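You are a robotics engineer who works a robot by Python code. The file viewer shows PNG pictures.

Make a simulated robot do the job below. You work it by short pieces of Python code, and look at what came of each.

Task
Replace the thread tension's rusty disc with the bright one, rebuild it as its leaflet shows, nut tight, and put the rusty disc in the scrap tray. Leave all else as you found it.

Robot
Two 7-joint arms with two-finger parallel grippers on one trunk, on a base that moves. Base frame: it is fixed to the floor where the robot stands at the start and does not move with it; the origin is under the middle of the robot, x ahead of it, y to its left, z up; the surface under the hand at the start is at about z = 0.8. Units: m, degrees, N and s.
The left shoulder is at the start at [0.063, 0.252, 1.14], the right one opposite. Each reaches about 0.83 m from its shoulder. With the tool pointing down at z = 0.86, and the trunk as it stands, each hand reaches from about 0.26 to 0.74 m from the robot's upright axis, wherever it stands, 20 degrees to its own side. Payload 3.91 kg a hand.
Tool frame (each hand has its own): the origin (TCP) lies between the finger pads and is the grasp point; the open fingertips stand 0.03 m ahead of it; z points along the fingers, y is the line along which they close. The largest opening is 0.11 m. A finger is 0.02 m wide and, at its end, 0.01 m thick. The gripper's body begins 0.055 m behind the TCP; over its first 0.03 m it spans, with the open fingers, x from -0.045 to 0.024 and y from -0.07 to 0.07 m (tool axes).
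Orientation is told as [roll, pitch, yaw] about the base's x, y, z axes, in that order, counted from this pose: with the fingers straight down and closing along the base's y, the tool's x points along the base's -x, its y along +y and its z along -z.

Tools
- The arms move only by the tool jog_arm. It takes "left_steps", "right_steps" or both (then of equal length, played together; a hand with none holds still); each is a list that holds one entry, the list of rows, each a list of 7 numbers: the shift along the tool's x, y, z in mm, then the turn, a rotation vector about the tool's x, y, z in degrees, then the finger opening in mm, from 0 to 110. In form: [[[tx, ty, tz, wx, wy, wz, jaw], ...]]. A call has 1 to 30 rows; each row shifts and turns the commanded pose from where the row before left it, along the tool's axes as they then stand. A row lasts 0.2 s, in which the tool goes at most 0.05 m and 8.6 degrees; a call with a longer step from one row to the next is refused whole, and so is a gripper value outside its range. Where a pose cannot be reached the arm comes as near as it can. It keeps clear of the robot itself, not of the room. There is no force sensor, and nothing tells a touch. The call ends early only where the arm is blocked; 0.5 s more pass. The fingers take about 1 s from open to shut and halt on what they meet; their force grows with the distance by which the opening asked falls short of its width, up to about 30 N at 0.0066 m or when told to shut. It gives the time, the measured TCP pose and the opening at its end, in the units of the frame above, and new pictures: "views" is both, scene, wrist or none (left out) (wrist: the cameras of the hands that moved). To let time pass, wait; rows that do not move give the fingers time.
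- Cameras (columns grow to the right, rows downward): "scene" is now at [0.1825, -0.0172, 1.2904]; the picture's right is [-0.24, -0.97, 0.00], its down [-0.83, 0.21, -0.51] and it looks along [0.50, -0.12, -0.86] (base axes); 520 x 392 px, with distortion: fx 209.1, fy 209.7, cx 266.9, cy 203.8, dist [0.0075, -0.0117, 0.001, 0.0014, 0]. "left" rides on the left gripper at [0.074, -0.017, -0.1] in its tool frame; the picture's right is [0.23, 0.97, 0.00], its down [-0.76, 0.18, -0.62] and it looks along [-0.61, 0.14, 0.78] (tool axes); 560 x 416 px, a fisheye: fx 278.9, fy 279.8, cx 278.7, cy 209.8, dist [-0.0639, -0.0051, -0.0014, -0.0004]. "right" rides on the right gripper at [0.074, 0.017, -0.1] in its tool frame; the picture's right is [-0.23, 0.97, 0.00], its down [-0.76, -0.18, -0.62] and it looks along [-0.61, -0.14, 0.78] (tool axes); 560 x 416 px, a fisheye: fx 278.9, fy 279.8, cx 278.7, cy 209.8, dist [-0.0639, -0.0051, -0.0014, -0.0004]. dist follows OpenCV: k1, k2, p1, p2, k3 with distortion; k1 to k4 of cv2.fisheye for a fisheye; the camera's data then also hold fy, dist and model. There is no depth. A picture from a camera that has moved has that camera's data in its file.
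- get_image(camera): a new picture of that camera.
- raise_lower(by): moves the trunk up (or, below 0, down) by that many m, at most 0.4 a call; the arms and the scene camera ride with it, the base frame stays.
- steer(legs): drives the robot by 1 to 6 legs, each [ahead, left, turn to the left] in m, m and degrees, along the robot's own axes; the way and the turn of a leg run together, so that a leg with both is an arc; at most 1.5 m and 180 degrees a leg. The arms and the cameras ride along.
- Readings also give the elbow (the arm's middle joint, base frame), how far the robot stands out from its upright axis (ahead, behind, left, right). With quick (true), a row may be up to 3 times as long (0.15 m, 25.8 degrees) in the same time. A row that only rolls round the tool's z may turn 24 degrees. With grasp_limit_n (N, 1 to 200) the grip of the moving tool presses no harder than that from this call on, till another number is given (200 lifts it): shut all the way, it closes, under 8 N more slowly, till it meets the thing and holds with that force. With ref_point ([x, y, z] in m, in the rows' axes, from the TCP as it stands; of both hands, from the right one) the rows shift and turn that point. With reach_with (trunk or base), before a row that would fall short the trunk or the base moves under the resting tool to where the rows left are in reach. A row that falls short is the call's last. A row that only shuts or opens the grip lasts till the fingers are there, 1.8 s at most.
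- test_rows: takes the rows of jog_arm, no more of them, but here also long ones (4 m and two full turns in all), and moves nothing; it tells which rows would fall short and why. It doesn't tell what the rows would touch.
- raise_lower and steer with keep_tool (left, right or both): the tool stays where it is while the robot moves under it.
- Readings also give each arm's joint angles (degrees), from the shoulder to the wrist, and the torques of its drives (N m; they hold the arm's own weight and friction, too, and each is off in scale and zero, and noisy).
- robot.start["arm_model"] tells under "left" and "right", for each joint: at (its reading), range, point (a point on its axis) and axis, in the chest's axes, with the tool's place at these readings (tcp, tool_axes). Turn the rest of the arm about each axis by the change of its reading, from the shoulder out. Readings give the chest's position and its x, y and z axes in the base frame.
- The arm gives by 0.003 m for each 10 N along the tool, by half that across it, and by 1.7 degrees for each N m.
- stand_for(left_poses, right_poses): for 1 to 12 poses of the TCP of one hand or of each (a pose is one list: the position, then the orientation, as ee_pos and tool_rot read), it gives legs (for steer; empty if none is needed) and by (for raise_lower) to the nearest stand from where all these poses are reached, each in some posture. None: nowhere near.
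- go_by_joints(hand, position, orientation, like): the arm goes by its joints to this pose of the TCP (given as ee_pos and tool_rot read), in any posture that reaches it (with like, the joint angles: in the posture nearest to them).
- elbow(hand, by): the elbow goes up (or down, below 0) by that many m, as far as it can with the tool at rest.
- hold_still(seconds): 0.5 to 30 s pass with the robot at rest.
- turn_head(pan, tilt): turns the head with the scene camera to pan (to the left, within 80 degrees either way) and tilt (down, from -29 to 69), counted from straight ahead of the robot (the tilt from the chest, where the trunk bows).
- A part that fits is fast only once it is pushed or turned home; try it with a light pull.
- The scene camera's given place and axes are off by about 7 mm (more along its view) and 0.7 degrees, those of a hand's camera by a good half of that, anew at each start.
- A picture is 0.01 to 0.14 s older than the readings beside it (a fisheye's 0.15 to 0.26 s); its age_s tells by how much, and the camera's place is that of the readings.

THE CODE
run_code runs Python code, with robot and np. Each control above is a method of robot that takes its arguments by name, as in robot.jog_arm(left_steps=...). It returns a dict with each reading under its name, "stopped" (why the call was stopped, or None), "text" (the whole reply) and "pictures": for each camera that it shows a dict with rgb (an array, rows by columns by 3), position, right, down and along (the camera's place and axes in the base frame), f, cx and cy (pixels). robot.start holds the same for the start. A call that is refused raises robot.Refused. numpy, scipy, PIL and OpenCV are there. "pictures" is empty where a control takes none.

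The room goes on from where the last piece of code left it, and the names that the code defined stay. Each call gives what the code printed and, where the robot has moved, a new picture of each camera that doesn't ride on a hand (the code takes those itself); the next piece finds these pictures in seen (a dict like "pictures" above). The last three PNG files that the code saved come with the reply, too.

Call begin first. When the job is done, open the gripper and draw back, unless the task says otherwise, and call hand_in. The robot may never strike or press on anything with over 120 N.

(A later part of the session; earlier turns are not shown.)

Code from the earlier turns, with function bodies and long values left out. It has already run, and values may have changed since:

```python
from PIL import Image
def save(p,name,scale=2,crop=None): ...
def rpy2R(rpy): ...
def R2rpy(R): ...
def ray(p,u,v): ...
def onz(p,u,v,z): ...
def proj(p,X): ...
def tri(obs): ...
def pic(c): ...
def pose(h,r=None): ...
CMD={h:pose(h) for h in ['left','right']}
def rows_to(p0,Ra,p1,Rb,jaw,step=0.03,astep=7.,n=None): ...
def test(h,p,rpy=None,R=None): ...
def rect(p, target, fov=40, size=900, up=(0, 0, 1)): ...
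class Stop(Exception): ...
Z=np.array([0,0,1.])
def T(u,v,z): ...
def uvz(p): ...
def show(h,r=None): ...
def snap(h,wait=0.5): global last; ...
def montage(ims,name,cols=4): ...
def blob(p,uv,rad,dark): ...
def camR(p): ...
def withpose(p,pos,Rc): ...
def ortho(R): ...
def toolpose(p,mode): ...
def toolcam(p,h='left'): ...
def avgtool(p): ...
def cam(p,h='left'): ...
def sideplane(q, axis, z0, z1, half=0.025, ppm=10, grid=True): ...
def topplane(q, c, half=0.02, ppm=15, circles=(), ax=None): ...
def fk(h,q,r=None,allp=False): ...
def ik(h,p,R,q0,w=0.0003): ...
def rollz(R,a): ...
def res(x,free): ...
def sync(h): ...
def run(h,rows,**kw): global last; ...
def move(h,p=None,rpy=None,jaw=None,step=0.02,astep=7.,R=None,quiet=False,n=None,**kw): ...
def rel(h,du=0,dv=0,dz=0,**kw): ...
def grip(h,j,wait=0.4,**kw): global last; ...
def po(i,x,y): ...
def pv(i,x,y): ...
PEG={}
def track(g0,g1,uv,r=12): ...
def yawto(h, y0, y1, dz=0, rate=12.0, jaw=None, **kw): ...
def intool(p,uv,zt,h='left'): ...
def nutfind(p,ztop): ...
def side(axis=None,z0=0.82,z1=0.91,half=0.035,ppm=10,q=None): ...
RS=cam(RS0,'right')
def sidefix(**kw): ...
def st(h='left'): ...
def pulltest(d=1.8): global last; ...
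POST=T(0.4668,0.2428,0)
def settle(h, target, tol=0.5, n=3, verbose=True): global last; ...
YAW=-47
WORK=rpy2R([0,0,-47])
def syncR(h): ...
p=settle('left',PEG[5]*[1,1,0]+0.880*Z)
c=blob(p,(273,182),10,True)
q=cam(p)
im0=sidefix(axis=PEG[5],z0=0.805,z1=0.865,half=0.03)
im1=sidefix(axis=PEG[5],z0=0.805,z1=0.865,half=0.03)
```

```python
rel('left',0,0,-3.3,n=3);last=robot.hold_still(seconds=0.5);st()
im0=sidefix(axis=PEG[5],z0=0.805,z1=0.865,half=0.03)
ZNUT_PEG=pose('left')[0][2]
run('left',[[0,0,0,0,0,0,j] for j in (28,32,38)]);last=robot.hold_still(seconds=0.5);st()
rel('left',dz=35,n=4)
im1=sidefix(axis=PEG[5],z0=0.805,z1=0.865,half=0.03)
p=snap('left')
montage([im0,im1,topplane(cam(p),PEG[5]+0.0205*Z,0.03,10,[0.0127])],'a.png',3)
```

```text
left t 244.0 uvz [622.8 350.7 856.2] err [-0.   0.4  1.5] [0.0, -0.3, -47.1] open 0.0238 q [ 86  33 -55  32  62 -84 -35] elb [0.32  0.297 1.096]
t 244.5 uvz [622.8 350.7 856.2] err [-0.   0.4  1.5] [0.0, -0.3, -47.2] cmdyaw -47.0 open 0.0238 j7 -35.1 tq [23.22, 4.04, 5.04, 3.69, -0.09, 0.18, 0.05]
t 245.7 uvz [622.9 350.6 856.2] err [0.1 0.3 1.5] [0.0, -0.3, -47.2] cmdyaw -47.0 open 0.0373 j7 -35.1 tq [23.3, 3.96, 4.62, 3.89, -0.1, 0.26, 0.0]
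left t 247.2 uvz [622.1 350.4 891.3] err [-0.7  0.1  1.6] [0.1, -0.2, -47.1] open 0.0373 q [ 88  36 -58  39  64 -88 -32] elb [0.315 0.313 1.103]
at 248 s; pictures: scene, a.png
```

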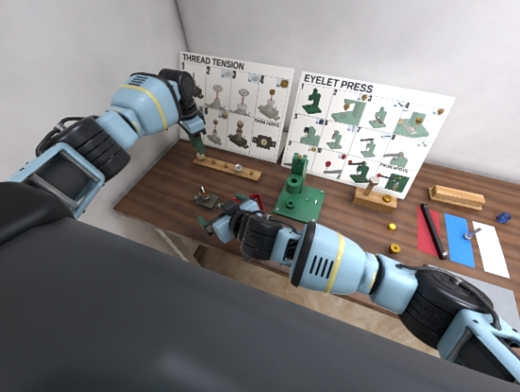

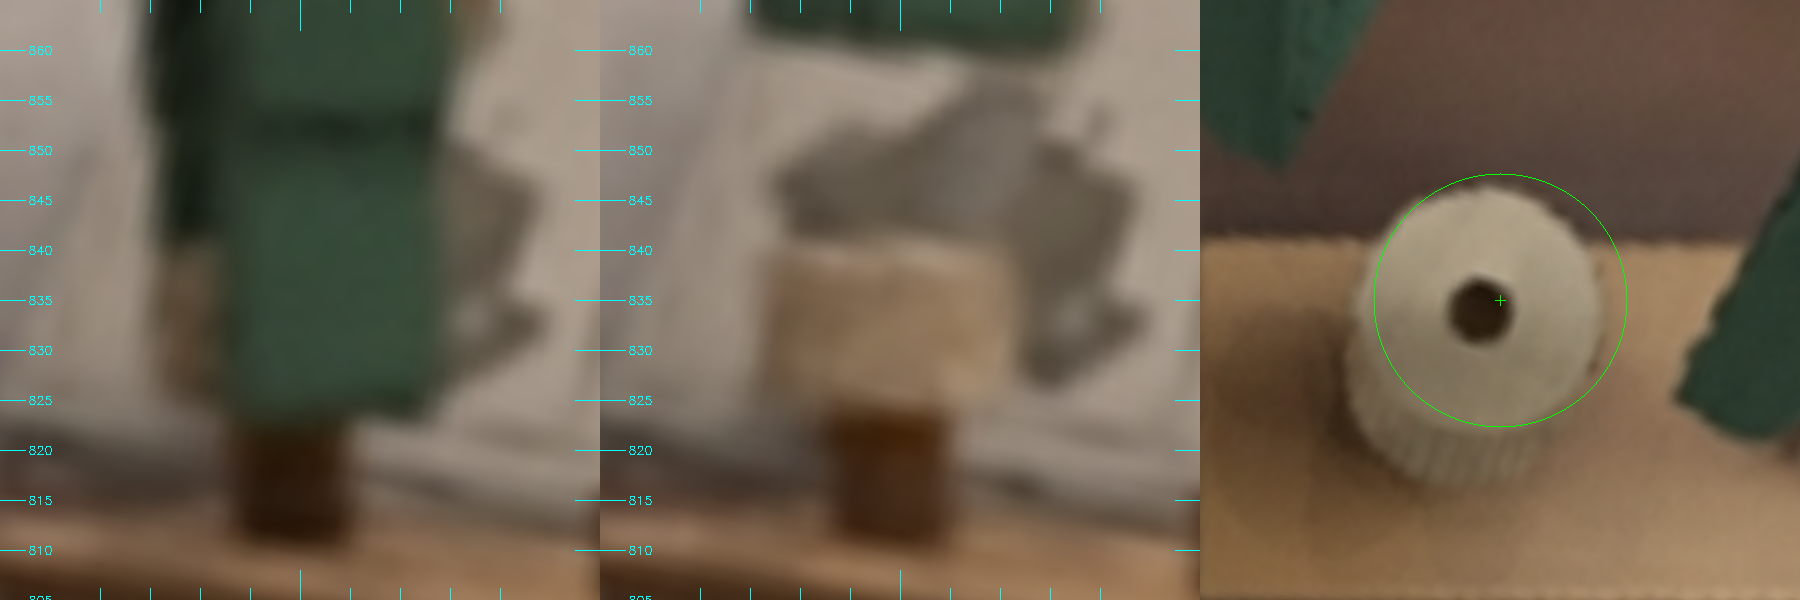

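```python
for k in PEG: PEG[k]=T(0.6202+0.0005*(k-1),0.1515+0.0498*(k-1),0.8202)
def flat(p): return np.array([p[0],p[1],0.])
def goto(target,ztravel=0.94,zabove=0.02,jaw=None):
    p=CMD['left'][0]
    if p[2]<ztravel-0.003: move('left',flat(p)+ztravel*Z,quiet=True)
    move('left',flat(target)+ztravel*Z,R=WORK,jaw=jaw,quiet=True)
    if target[2]+zabove<ztravel: move('left',target+zabove*Z,step=0.015,quiet=True)
goto(POST+0.889*Z,jaw=28)
p=settle('left',POST+0.908*Z);q=cam(p)
A=[topplane(q,POST+0.876*Z,0.03,10,[0.0025]),topplane(q,POST+0.8567*Z,0.03,10,[0.01])]
move('left',POST+0.8895*Z,step=0.006)
p=settle('left',POST+0.889*Z);q=cam(p)
A+=[topplane(q,POST+0.876*Z,0.03,10,[0.0025]),sidefix(z0=0.83,z1=0.89,half=0.03)]
montage(A,'a.png',2)
```

```text
settled [466.1 240.8 908.8] err [-0.7 -2.   0.8] [  0.01  -0.18 -47.17]
left t 256.7 uvz [466.9 241.  890.6] err [ 0.1 -1.8  1.1] [0.0, -0.2, -47.2] open 0.0287 q [ 68  57 -54 103  69 -93   8] elb [0.208 0.409 1.073]
settled [467.4 243.  889. ] err [ 0.6  0.2 -0. ] [ -0.    -0.26 -47.12]
Traceback (most recent call last):
  File "code42", line 15, in <module>
    montage(A,'a.png',2)
    ~~~~~~~^^^^^^^^^^^^^
  File "code15", line 17, in montage
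    for i,im in enumerate(ims): M[i//cols*h:(i//cols+1)*h,i%cols*w:(i%cols+1)*w]=im
                                ~^^^^^^^^^^^^^^^^^^^^^^^^^^^^^^^^^^^^^^^^^^^^^^^
ValueError: could not broadcast input array from shape (601,600,3) into shape (600,600,3)
at 260 s; pictures: scene
```

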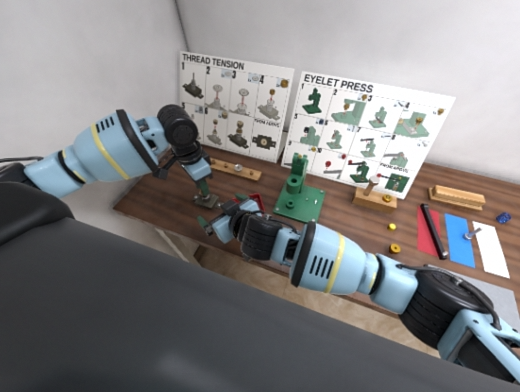

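```python
def montage(ims,name,cols=4):
    h=max(i.shape[0] for i in ims);w=max(i.shape[1] for i in ims);rows=(len(ims)+cols-1)//cols
    M=np.zeros((rows*h,min(cols,len(ims))*w,3),np.uint8)
    for i,im in enumerate(ims): M[i//cols*h:i//cols*h+im.shape[0],i%cols*w:i%cols*w+im.shape[1]]=im
    Image.fromarray(M).save(name)
montage(A,'a.png',2)
```

```text
at 260 s; pictures: a.png
```

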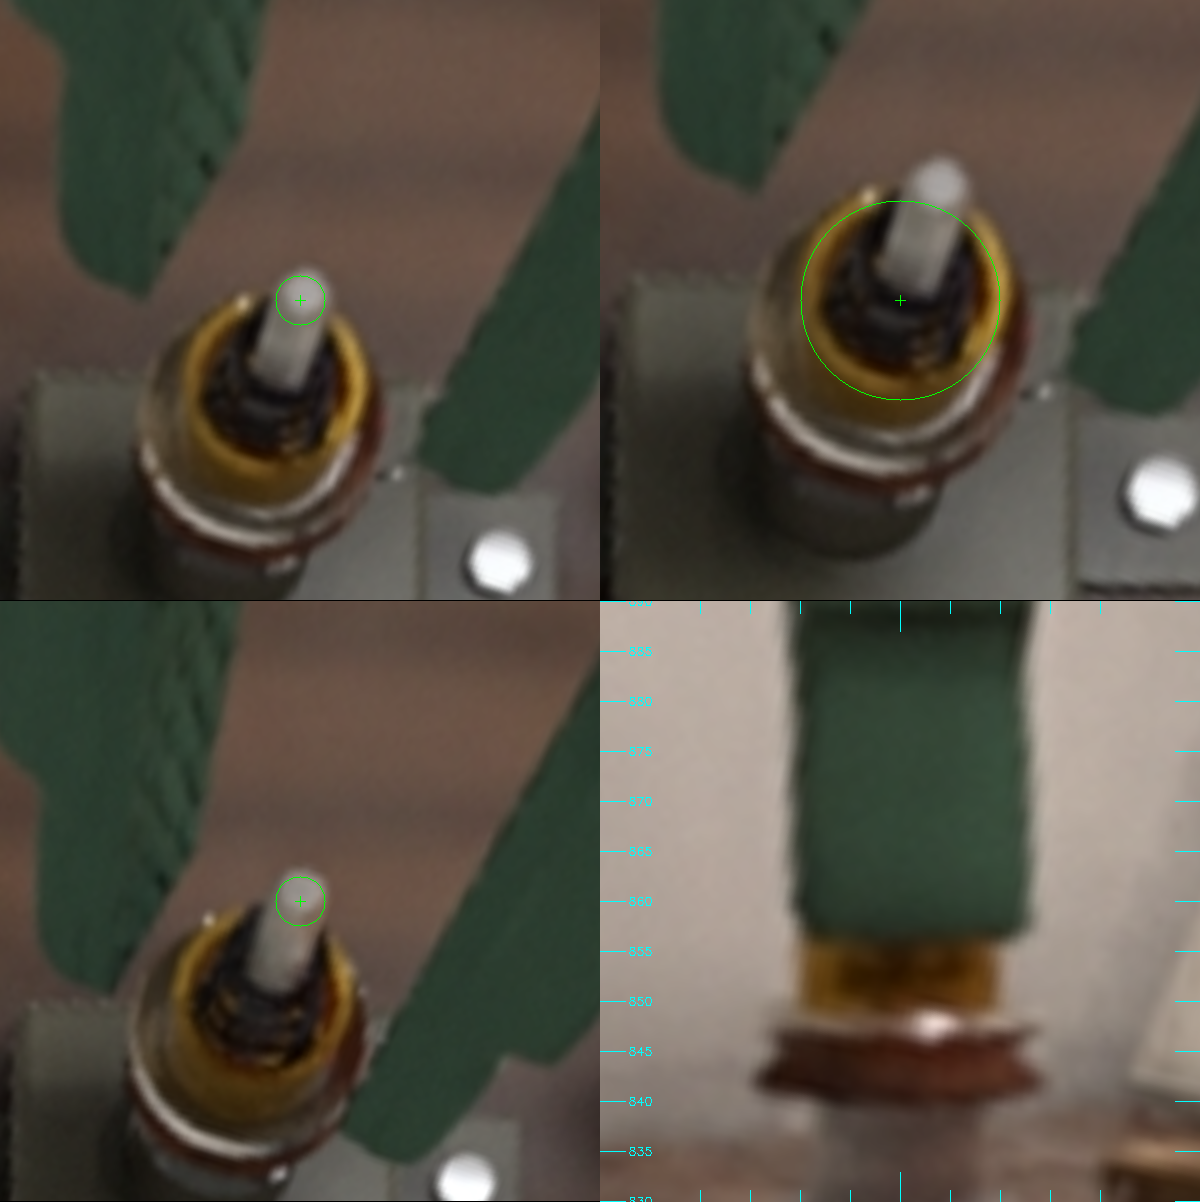

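```python
print('right cam',uvz(RS['position']))
rel('left',dz=0.5,quiet=True)
grip('left',18,wait=0)
im0=sidefix(z0=0.83,z1=0.90,half=0.03)
grip('left',0,grasp_limit_n=7,wait=1.0)
p=snap('left');q=cam(p);ZSPR_POST=q['tp'][2];print(uvz(q['tp'])*1000)
A=[im0,topplane(q,POST+0.876*Z,0.03,10,[0.0025])]
rel('left',dz=6,n=4);p=snap('left');q=cam(p)
A+=[sidefix(z0=0.83,z1=0.90,half=0.03),topplane(q,POST+0.876*Z,0.03,10,[0.0025])]
montage(A,'a.png',2)
```

```text
right cam [0.33118911 0.03977029 0.86884484]
left opening 0.0187 uvz [467.2 243.9 889.6] tq [15.88, 6.44, 8.36, 2.63, -0.16, 0.24, 0.08]
left opening 0.013 uvz [467.2 243.9 889.5] tq [16.41, 7.06, 8.62, 3.06, -0.11, 0.23, 0.05]
[467.45631351 243.92647674 889.37562827]
left t 265.0 uvz [467.  243.4 896.7] err [0.2 0.6 1.2] [0.1, -0.3, -47.1] open 0.013 q [ 69  58 -55 103  70 -93   8] elb [0.203 0.407 1.08 ]
at 266 s; pictures: scene, a.png
```

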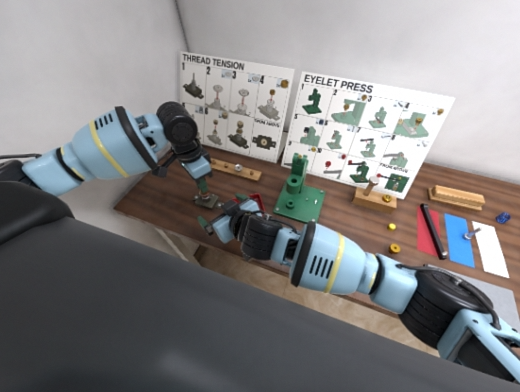

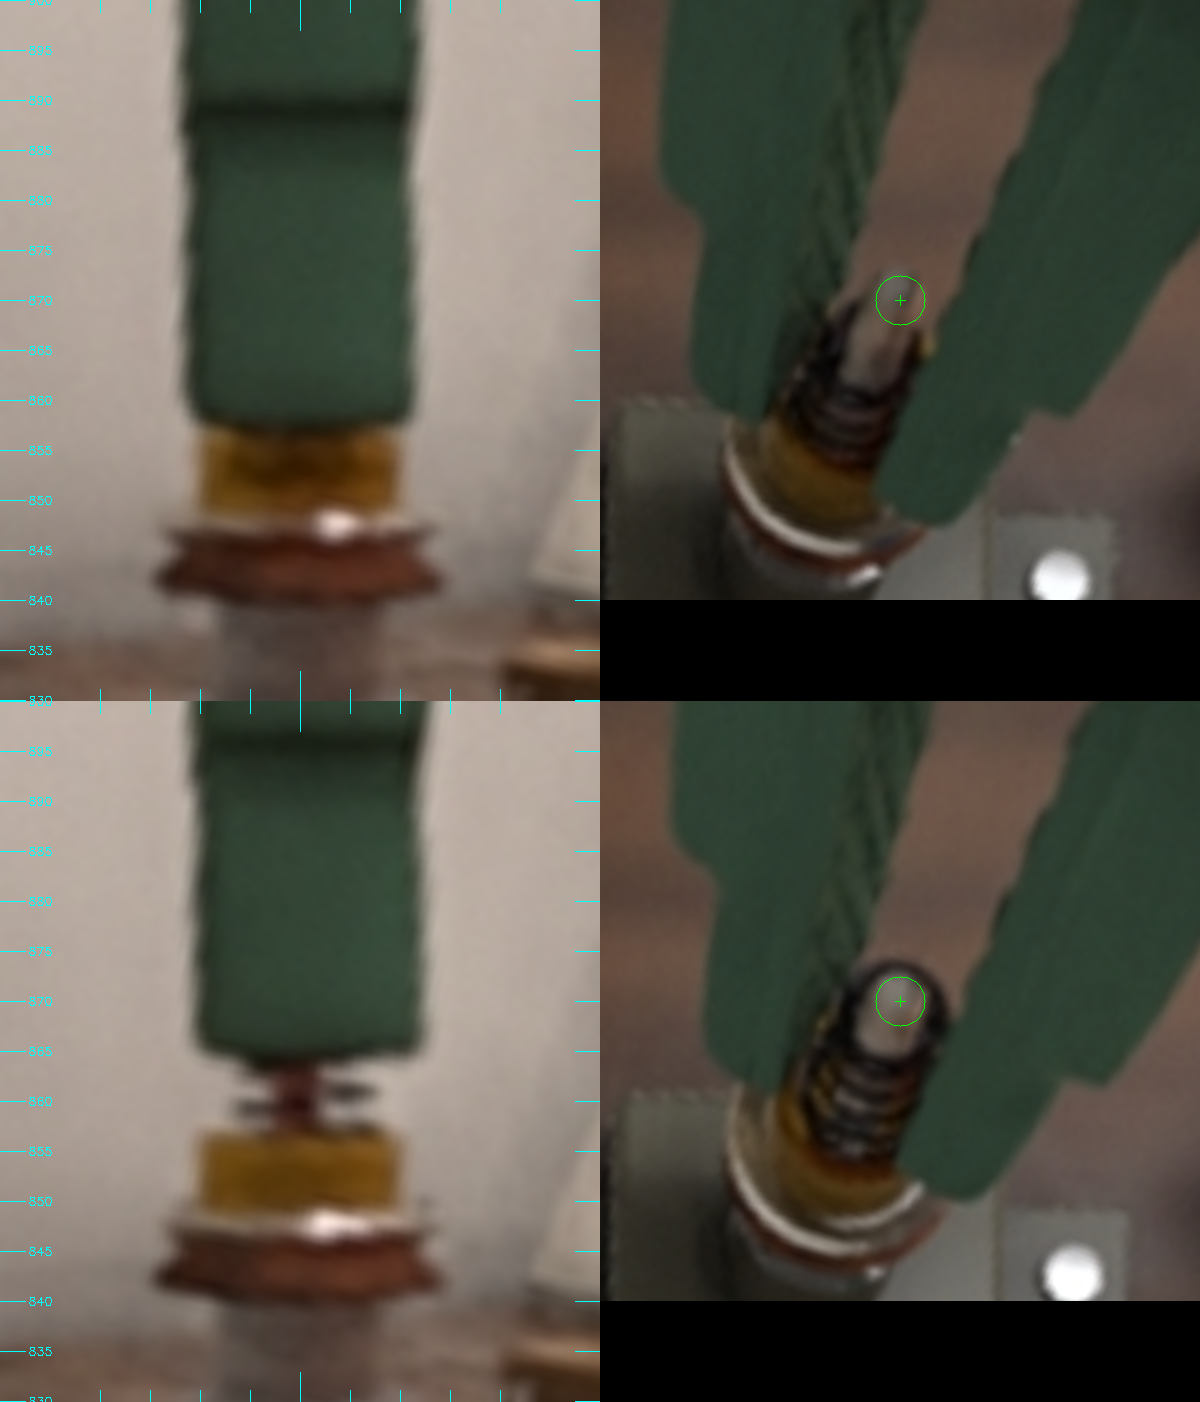

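```python
rel('left',dz=28,n=10);p=snap('left');q=cam(p);print(uvz(q['tp'])*1000)
A=[sidefix(z0=0.84,z1=0.91,half=0.03)]
def toolplane(p,zt,half=0.02,ppm=15,circles=(),h='left',c=(0,0)):
    # picture on the plane z_tool=zt; up = -x tool (away from the camera), right = -y tool
    return topplane(toolcam(p,h),np.array([c[0],c[1],zt]),half,ppm,circles,ax=(np.array([0,-1.,0]),np.array([1.,0,0])))
A.append(toolplane(p,0.023,circles=[0.005]))
goto(flat(PEG[4])+0.885*Z,zabove=0.0)
p=settle('left',flat(PEG[4])+0.885*Z);q=cam(p)
A+=[sidefix(axis=PEG[4],z0=0.805,z1=0.875,half=0.03),topplane(q,PEG[4],0.03,10,[0.00625])]
montage(A,'a.png',2)
```

```text
left t 268.0 uvz [468.  243.4 923.3] err [ 1.2  0.6 -0.2] [0.0, -0.3, -47.1] open 0.013 q [ 71  58 -54 104  72 -96   8] elb [0.207 0.413 1.088]
[468.05379464 242.96985279 923.25652809]
settled [621.6 301.2 885.2] err [-0.1  0.3  0.2] [  0.05  -0.29 -47.13]
at 274 s; pictures: scene, a.png
```

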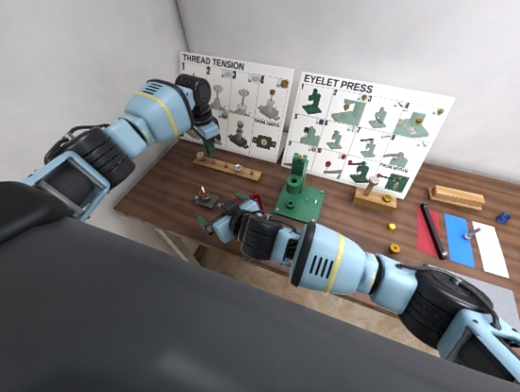

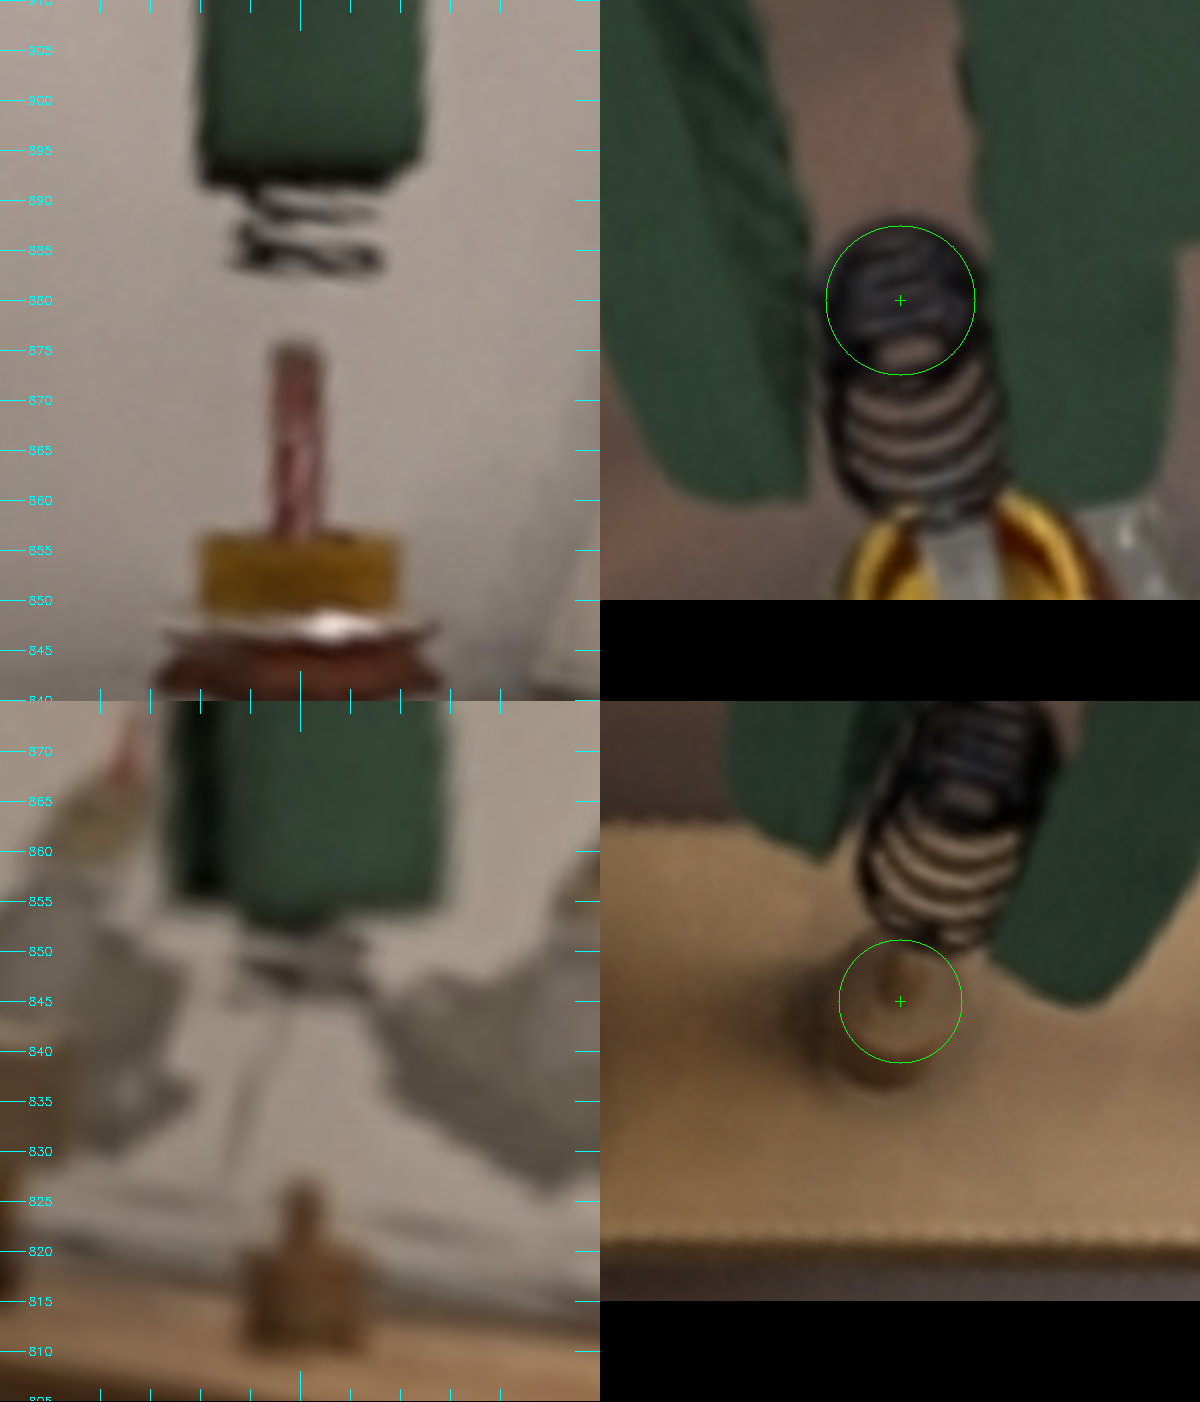

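```python
rel('left',1.1,0.4,-14,n=4)
A=[sidefix(axis=PEG[4],z0=0.805,z1=0.865,half=0.03)]
rel('left',0,0,-10.5,n=5);p=snap('left');st();ZSPR_PEG=cam(p)['tp'][2]
A.append(sidefix(axis=PEG[4],z0=0.805,z1=0.865,half=0.03));A.append(toolplane(p,0.023,circles=[0.005]))
montage(A,'a.png',3)
```

```text
left t 275.0 uvz [622.6 302.1 870.7] err [-0.2  0.8 -0.3] [0.1, -0.3, -47.1] open 0.013 q [ 84  34 -56  45  62 -88 -25] elb [0.315 0.306 1.088]
left t 276.4 uvz [623.  300.8 861.3] err [ 0.2 -0.5  0.8] [0.1, -0.3, -47.1] open 0.013 q [ 84  33 -56  44  62 -86 -25] elb [0.316 0.301 1.084]
t 276.9 uvz [623.  300.8 861.3] err [ 0.2 -0.5  0.8] [0.1, -0.3, -47.1] cmdyaw -47.0 open 0.013 j7 -25.4 tq [22.4, 4.29, 5.51, 3.88, -0.05, 0.19, 0.04]
at 277 s; pictures: scene, a.png
```

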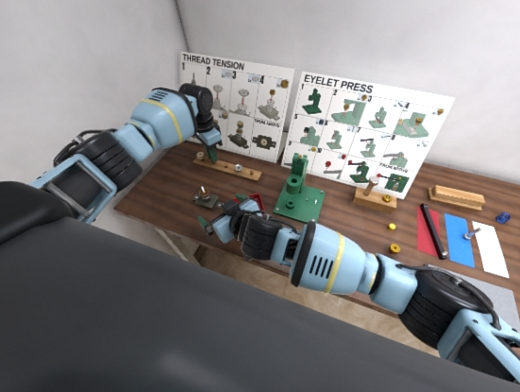

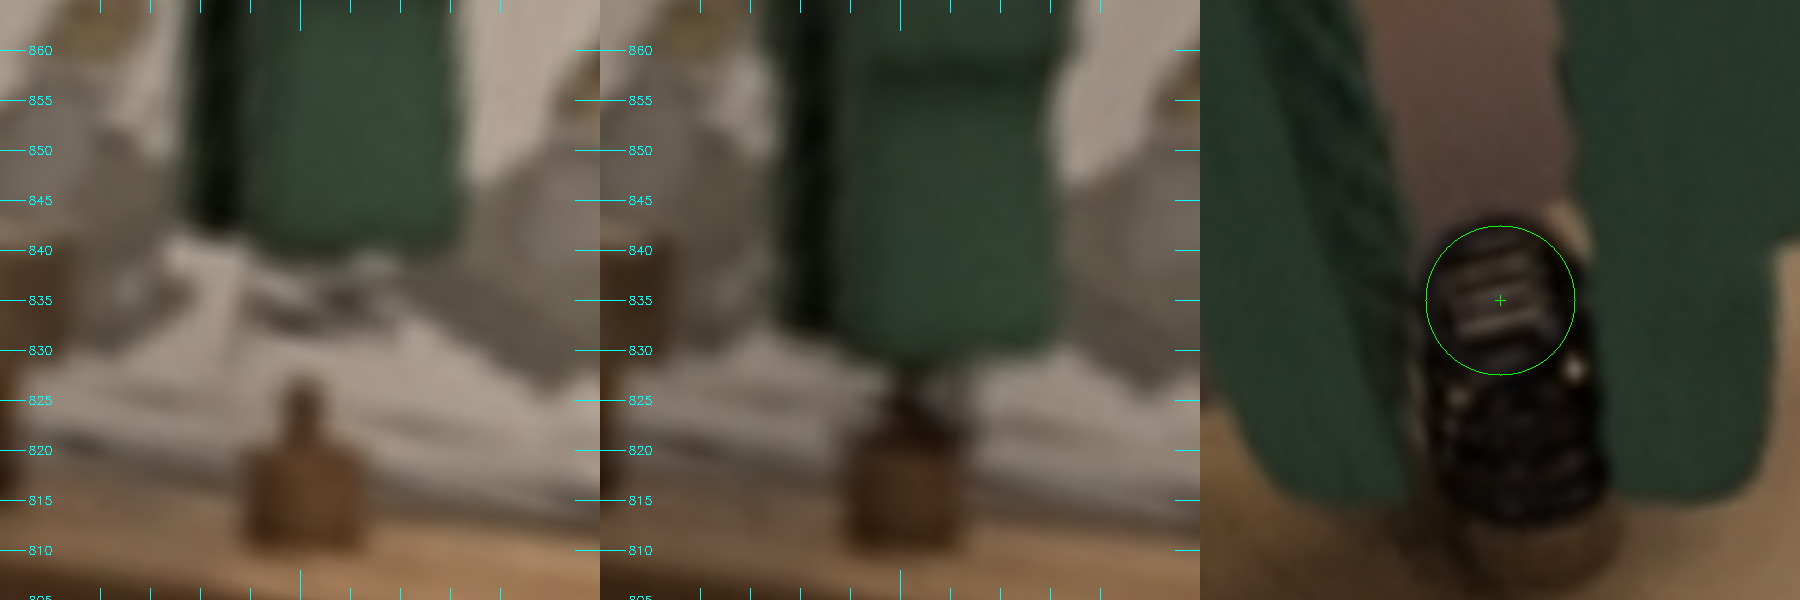

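```python
rel('left',-0.7,0.7,-0.6,n=2);p=snap('left');ZSPR_PEG=cam(p)['tp'][2]
A=[sidefix(axis=PEG[4],z0=0.805,z1=0.865,half=0.03)]
run('left',[[0,0,0,0,0,0,17]]);p=snap('left');st()
A.append(toolplane(p,0.023,circles=[0.005]))
run('left',[[0,0,0,0,0,0,26]]);rel('left',dz=25,n=4);p=snap('left')
A+=[sidefix(axis=PEG[4],z0=0.805,z1=0.865,half=0.03),topplane(cam(p),PEG[4]+0.018*Z,0.03,10,[0.005])]
montage(A,'a.png',2)
```

```text
left t 277.6 uvz [621.5 300.2 861.3] err [-0.6 -1.8  1.4] [-0.1, -0.3, -47.2] open 0.013 q [ 84  33 -56  44  62 -86 -25] elb [0.313 0.303 1.082]
t 279.2 uvz [622.8 302.2 860.3] err [0.7 0.2 0.4] [-0.1, -0.3, -47.2] cmdyaw -47.0 open 0.0171 j7 -25.2 tq [23.77, 3.71, 5.93, 3.75, -0.12, 0.23, 0.03]
left t 281.0 uvz [623.9 303.2 885.3] err [1.8 1.2 0.4] [0.0, -0.3, -47.2] open 0.0262 q [ 86  35 -58  47  64 -89 -24] elb [0.314 0.31  1.097]
at 281 s; pictures: scene, a.png
```

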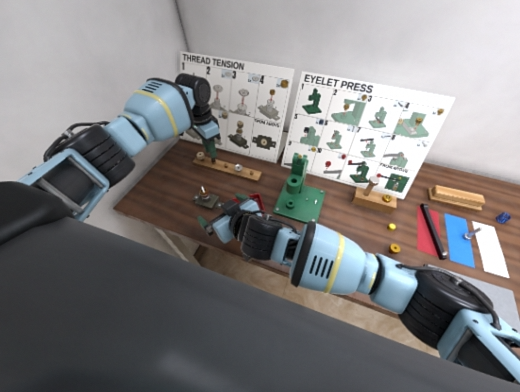

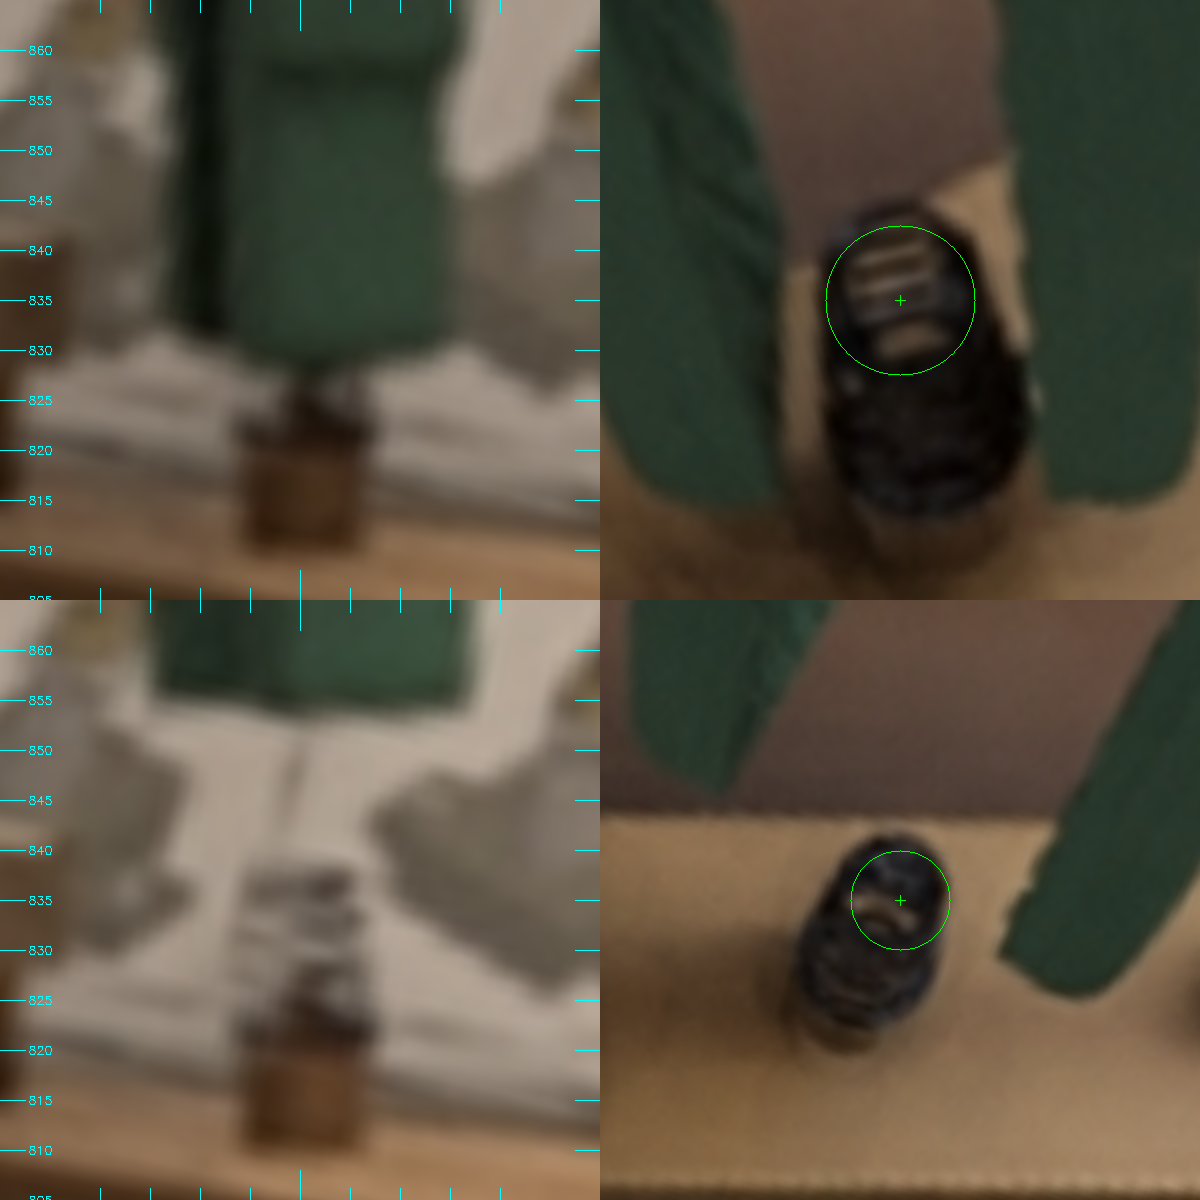

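```python
goto(POST+0.882*Z,jaw=34,zabove=0.015)
p=settle('left',POST+0.897*Z,n=2)
move('left',POST+0.882*Z,step=0.005)
p=settle('left',POST+0.8818*Z,n=2);q=cam(p)
montage([topplane(q,POST+0.8567*Z,0.03,10,[0.01]),sidefix(z0=0.83,z1=0.89,half=0.03),toolplane(p,0.0251,circles=[0.01])],'a.png',3)
```

```text
settled [466.9 241.9 896.5] err [ 0.1 -0.9 -0.5] [ -0.08  -0.12 -47.08]
left t 289.3 uvz [466.7 241.2 881.5] err [-0.1 -1.6 -0.5] [-0.1, -0.1, -47.1] open 0.0342 q [ 67  57 -54 102  68 -92   7] elb [0.207 0.406 1.072]
settled [466.9 242.4 882.1] err [ 0.1 -0.4  0.3] [ -0.09  -0.1  -47.07]
at 291 s; pictures: scene, a.png
```

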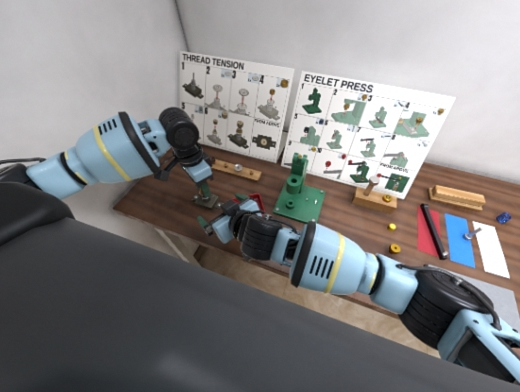

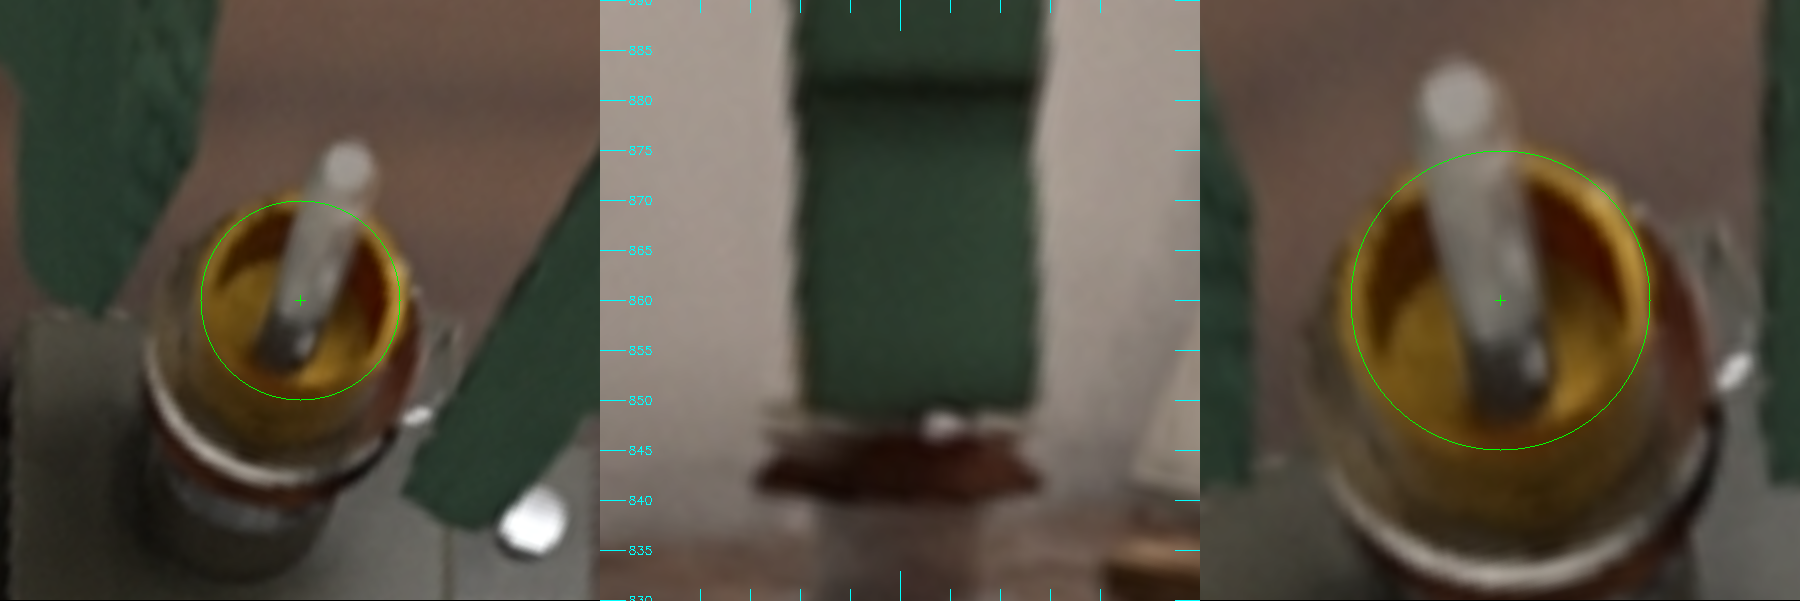

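```python
grip('left',24,wait=0)
grip('left',0,grasp_limit_n=8,wait=1.0)
p=snap('left');q=cam(p);ZCUP_POST=q['tp'][2];print(uvz(q['tp'])*1000)
A=[toolplane(p,0.0251,circles=[0.01])]
rel('left',dz=7,n=5);p=snap('left');q=cam(p)
A+=[sidefix(z0=0.83,z1=0.89,half=0.03),toolplane(p,0.0251,circles=[0.01])]
montage(A,'a.png',3)
```

```text
left opening 0.025 uvz [466.8 242.5 882.3] tq [16.12, 6.88, 8.59, 2.95, -0.09, 0.21, 0.02]
left opening 0.0196 uvz [466.8 242.5 882.3] tq [16.2, 6.84, 8.66, 3.08, -0.09, 0.23, 0.05]
[466.97397707 242.29406194 882.13685047]
left t 295.2 uvz [466.2 243.1 889.7] err [-0.6  0.3  0.9] [0.0, -0.1, -47.1] open 0.0196 q [ 68  57 -54 102  69 -93   7] elb [0.206 0.406 1.074]
at 296 s; pictures: scene, a.png
```

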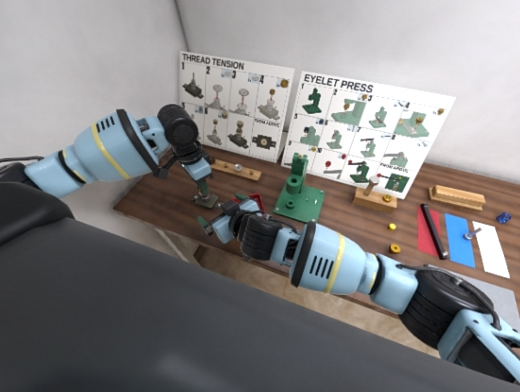

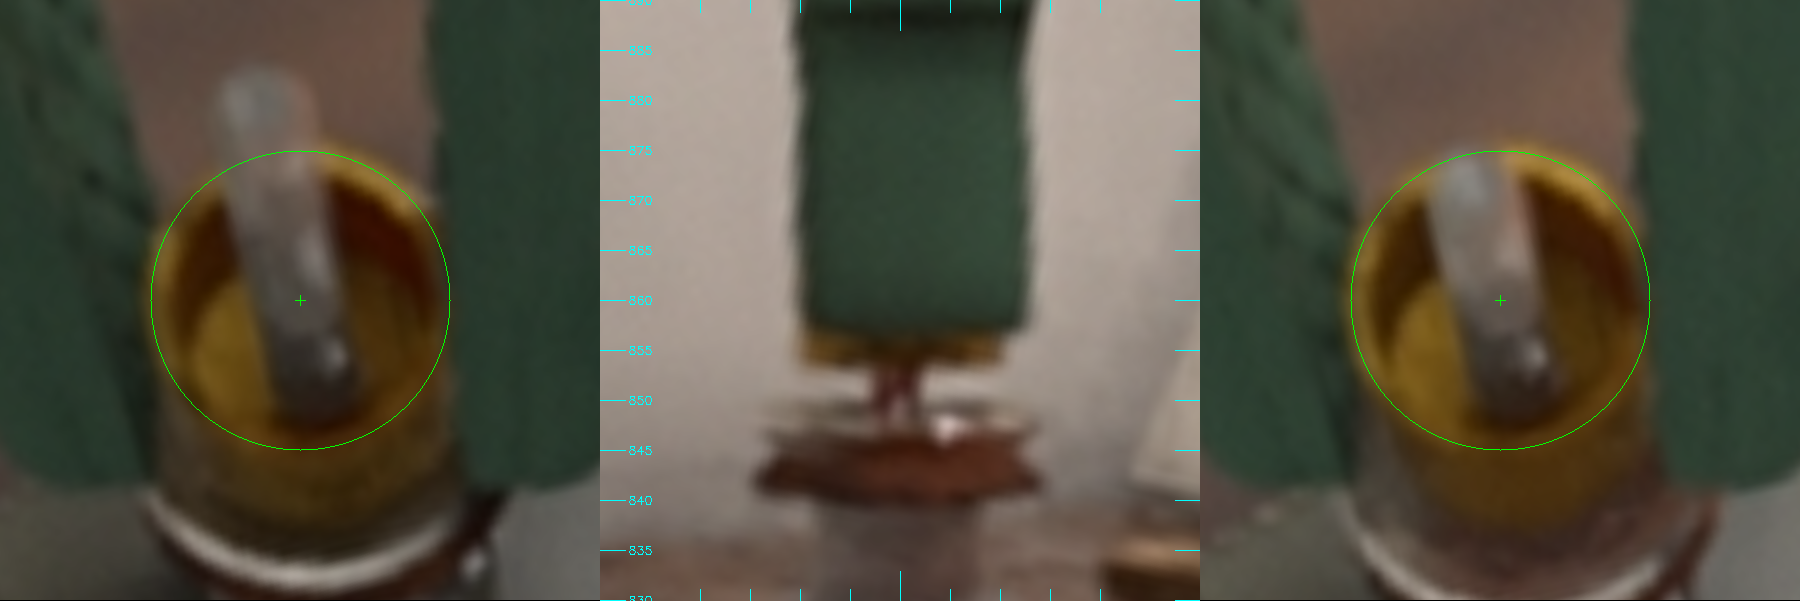

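```python
rel('left',dz=31,n=10);p=snap('left')
A=[sidefix(z0=0.84,z1=0.90,half=0.03),toolplane(p,0.0251,circles=[0.01]),toolplane(p,0.034,circles=[0.003])]
PEGOFF=T(0.0007,0.0007,0)
goto(flat(PEG[3])+PEGOFF+0.88*Z,zabove=0.0)
p=settle('left',flat(PEG[3])+PEGOFF+0.88*Z,n=2);q=cam(p)
A+=[sidefix(axis=PEG[3],z0=0.805,z1=0.865,half=0.03),topplane(q,PEG[3],0.03,10,[0.00625])]
montage(A,'a.png',3)
```

```text
left t 298.0 uvz [468.2 242.7 919.8] err [ 1.4 -0.1 -0. ] [-0.1, -0.1, -47.1] open 0.0196 q [ 70  58 -52 104  71 -97   8] elb [0.209 0.408 1.084]
settled [622.9 251.9 878.4] err [ 1.   0.1 -1.6] [ -0.01  -0.1  -47.14]
at 305 s; pictures: scene, a.png
```

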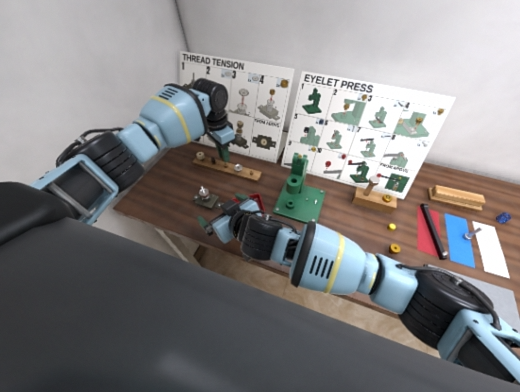

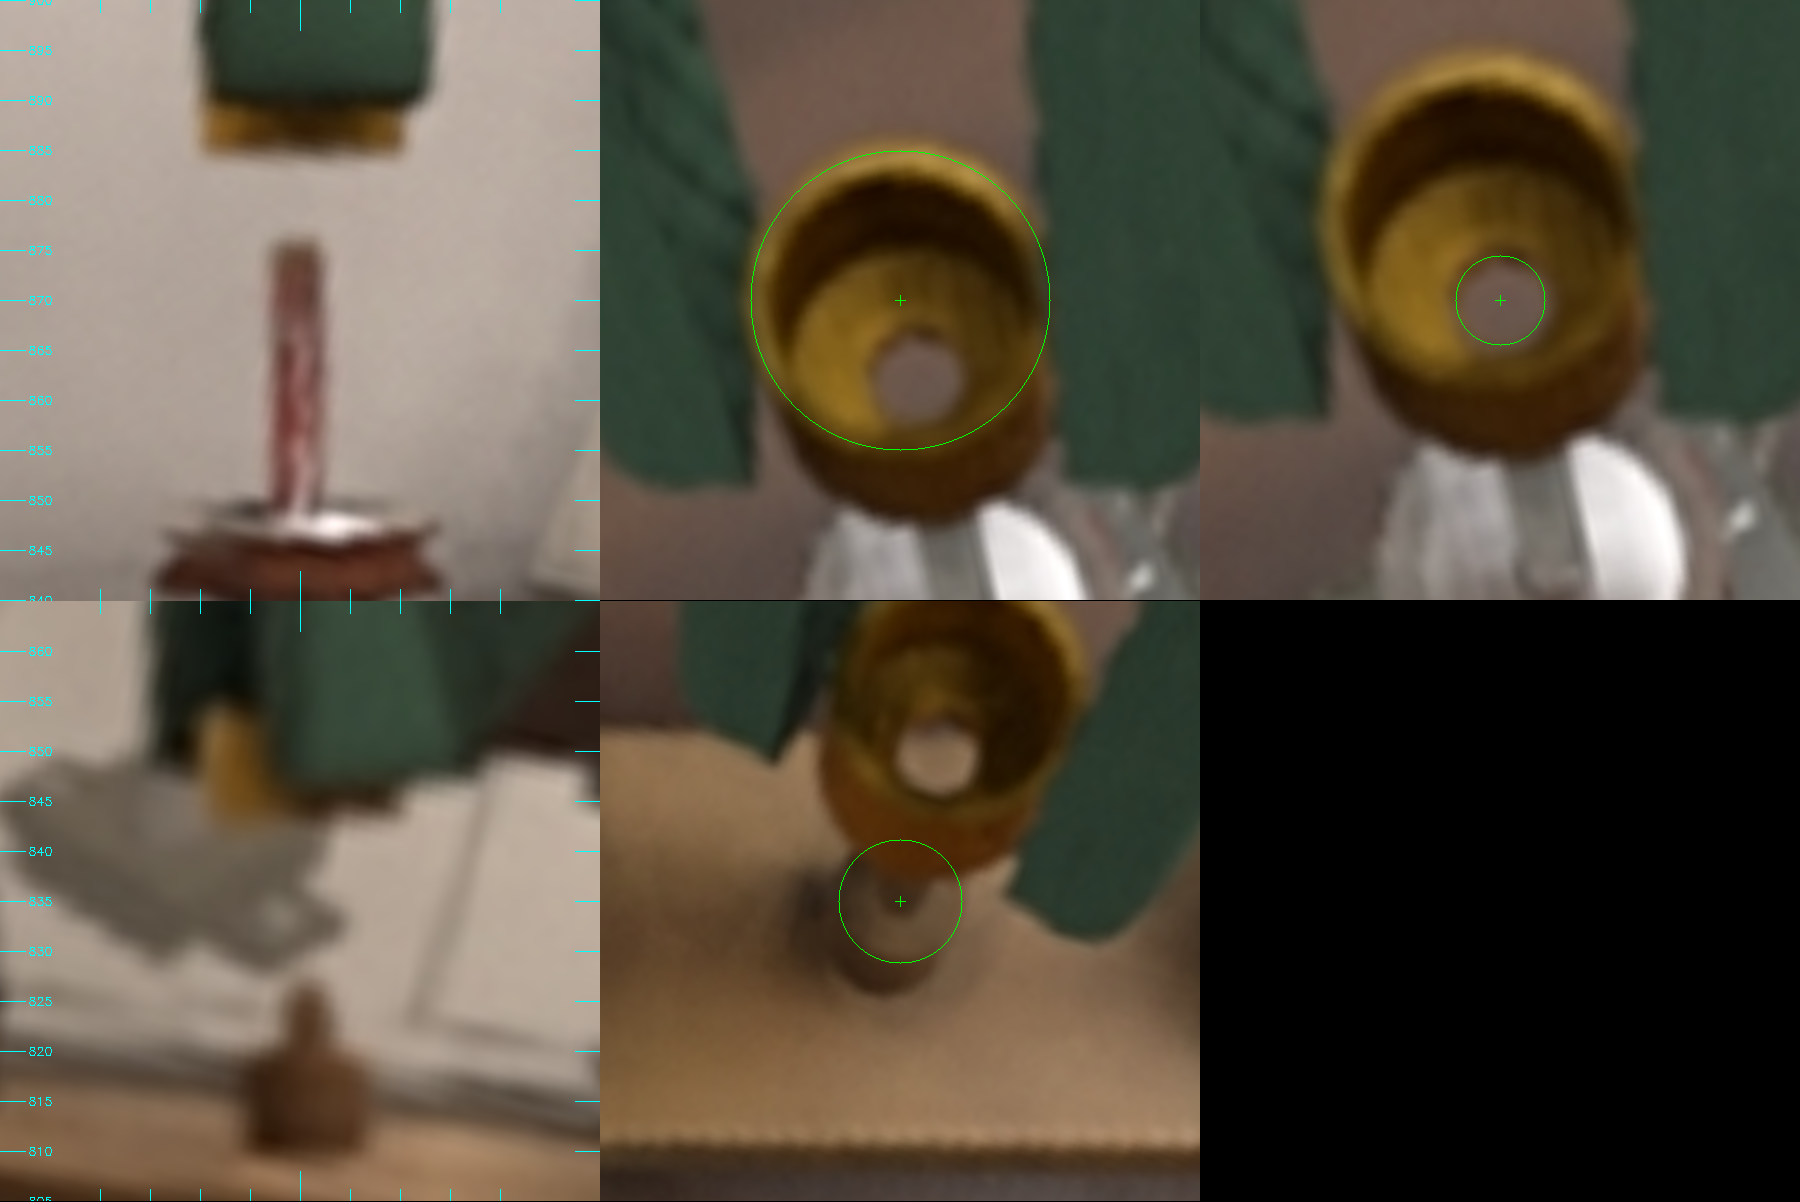

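```python
rel('left',-0.3,-0.8,-13,n=4);p=snap('left')
A=[sidefix(axis=PEG[3],z0=0.805,z1=0.865,half=0.03),toolplane(p,0.034,circles=[0.003])]
rel('left',0,0,-9.7,n=5);p=snap('left');ZCUP_PEG=cam(p)['tp'][2]
A+=[sidefix(axis=PEG[3],z0=0.805,z1=0.865,half=0.03),toolplane(p,0.034,circles=[0.003])]
montage(A,'a.png',2)
```

```text
left t 306.3 uvz [621.9 250.9 864.1] err [ 0.3 -0.1 -2.9] [-0.1, -0.1, -47.1] open 0.0196 q [ 83  32 -57  51  61 -89 -17] elb [0.315 0.294 1.073]
left t 308.2 uvz [621.8 251.6 855.2] err [ 0.2  0.6 -2.1] [0.0, -0.1, -47.1] open 0.0196 q [ 83  32 -59  50  63 -87 -17] elb [0.316 0.295 1.078]
at 309 s; pictures: scene, a.png
```

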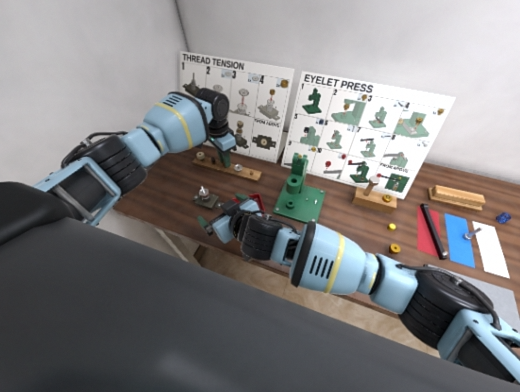

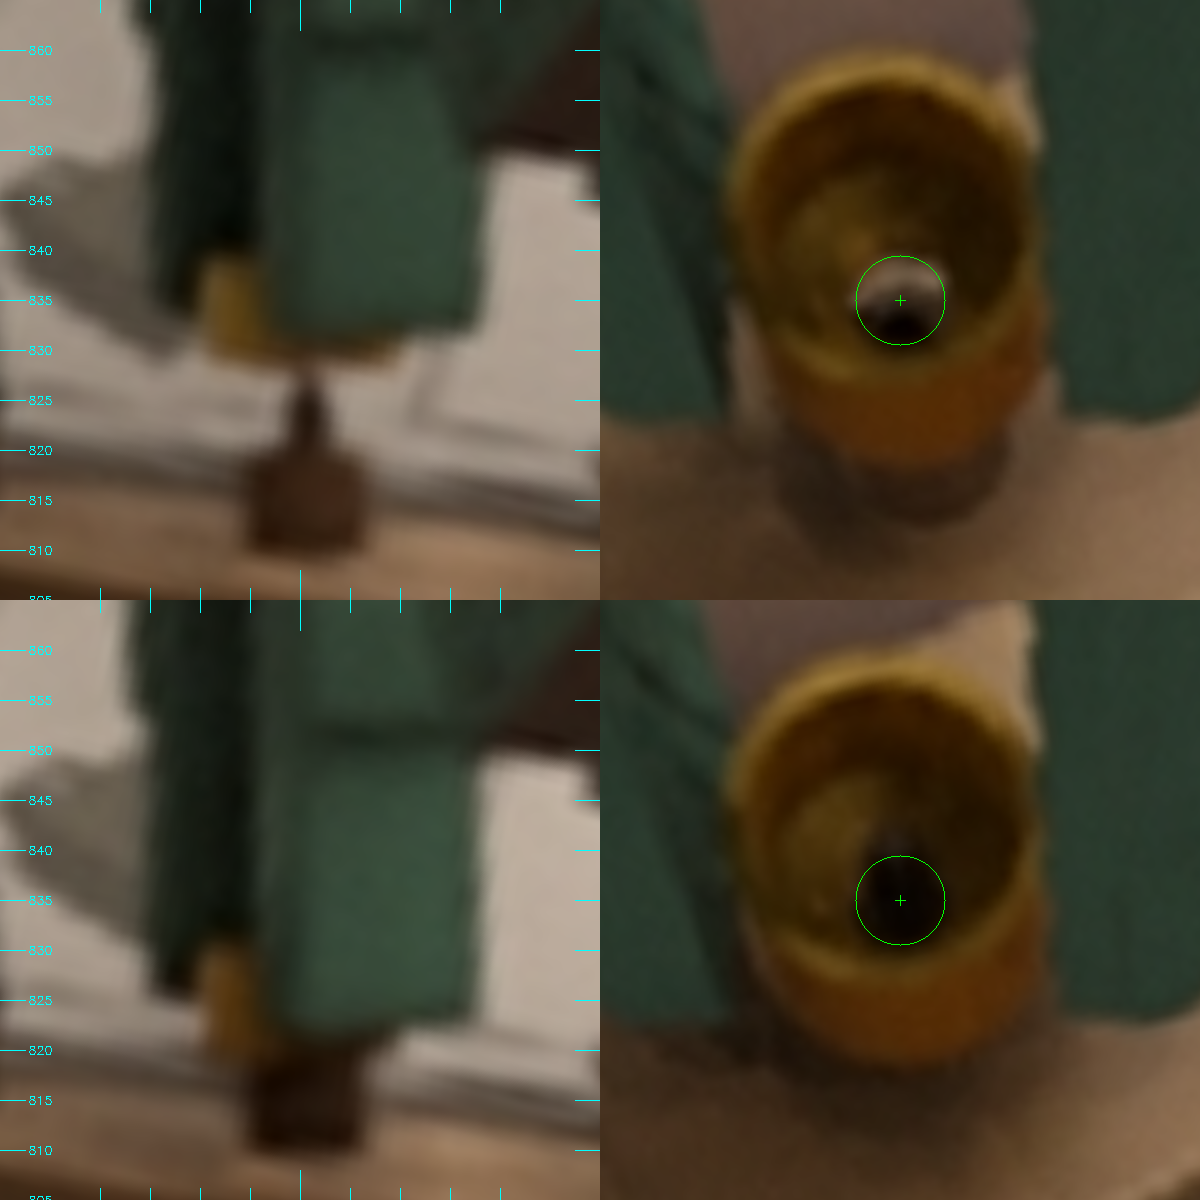

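```python
run('left',[[0,0,0,0,0,0,24]]);run('left',[[0,0,0,0,0,0,32]]);rel('left',dz=25,n=4);p=snap('left')
A=[topplane(cam(p),PEG[3]+0.0105*Z,0.03,10,[0.01])]
goto(POST+0.92*Z,jaw=44,zabove=0.0)
yawto('left',-47,39,rate=15);YAW=39
p=settle('left',POST+0.895*Z,n=2)
move('left',POST+0.877*Z,step=0.005)
p=settle('left',POST+0.877*Z,n=2);q=cam(p)
A+=[sidefix(z0=0.82,z1=0.88,half=0.03),toolplane(p,0.0285,circles=[0.0148])]
montage(A,'a.png',3)
```

```text
left t 311.1 uvz [622.8 249.6 879.8] err [ 1.2 -1.4 -2.5] [0.0, -0.1, -47.1] open 0.0318 q [ 85  33 -59  53  63 -90 -16] elb [0.317 0.297 1.084]
settled [467.2 243.2 897. ] err [0.4 0.4 2. ] [ 0.01 -0.15 38.83]
left t 321.2 uvz [465.8 244.1 877.5] err [-1.   1.3  0.5] [0.1, 0.0, 39.0] open 0.0437 q [ 61  54 -46 102  64 -96  91] elb [0.201 0.397 1.049]
settled [467.3 243.9 877.4] err [0.5 1.1 0.4] [-0.   -0.05 38.78]
at 324 s; pictures: scene, a.png
```

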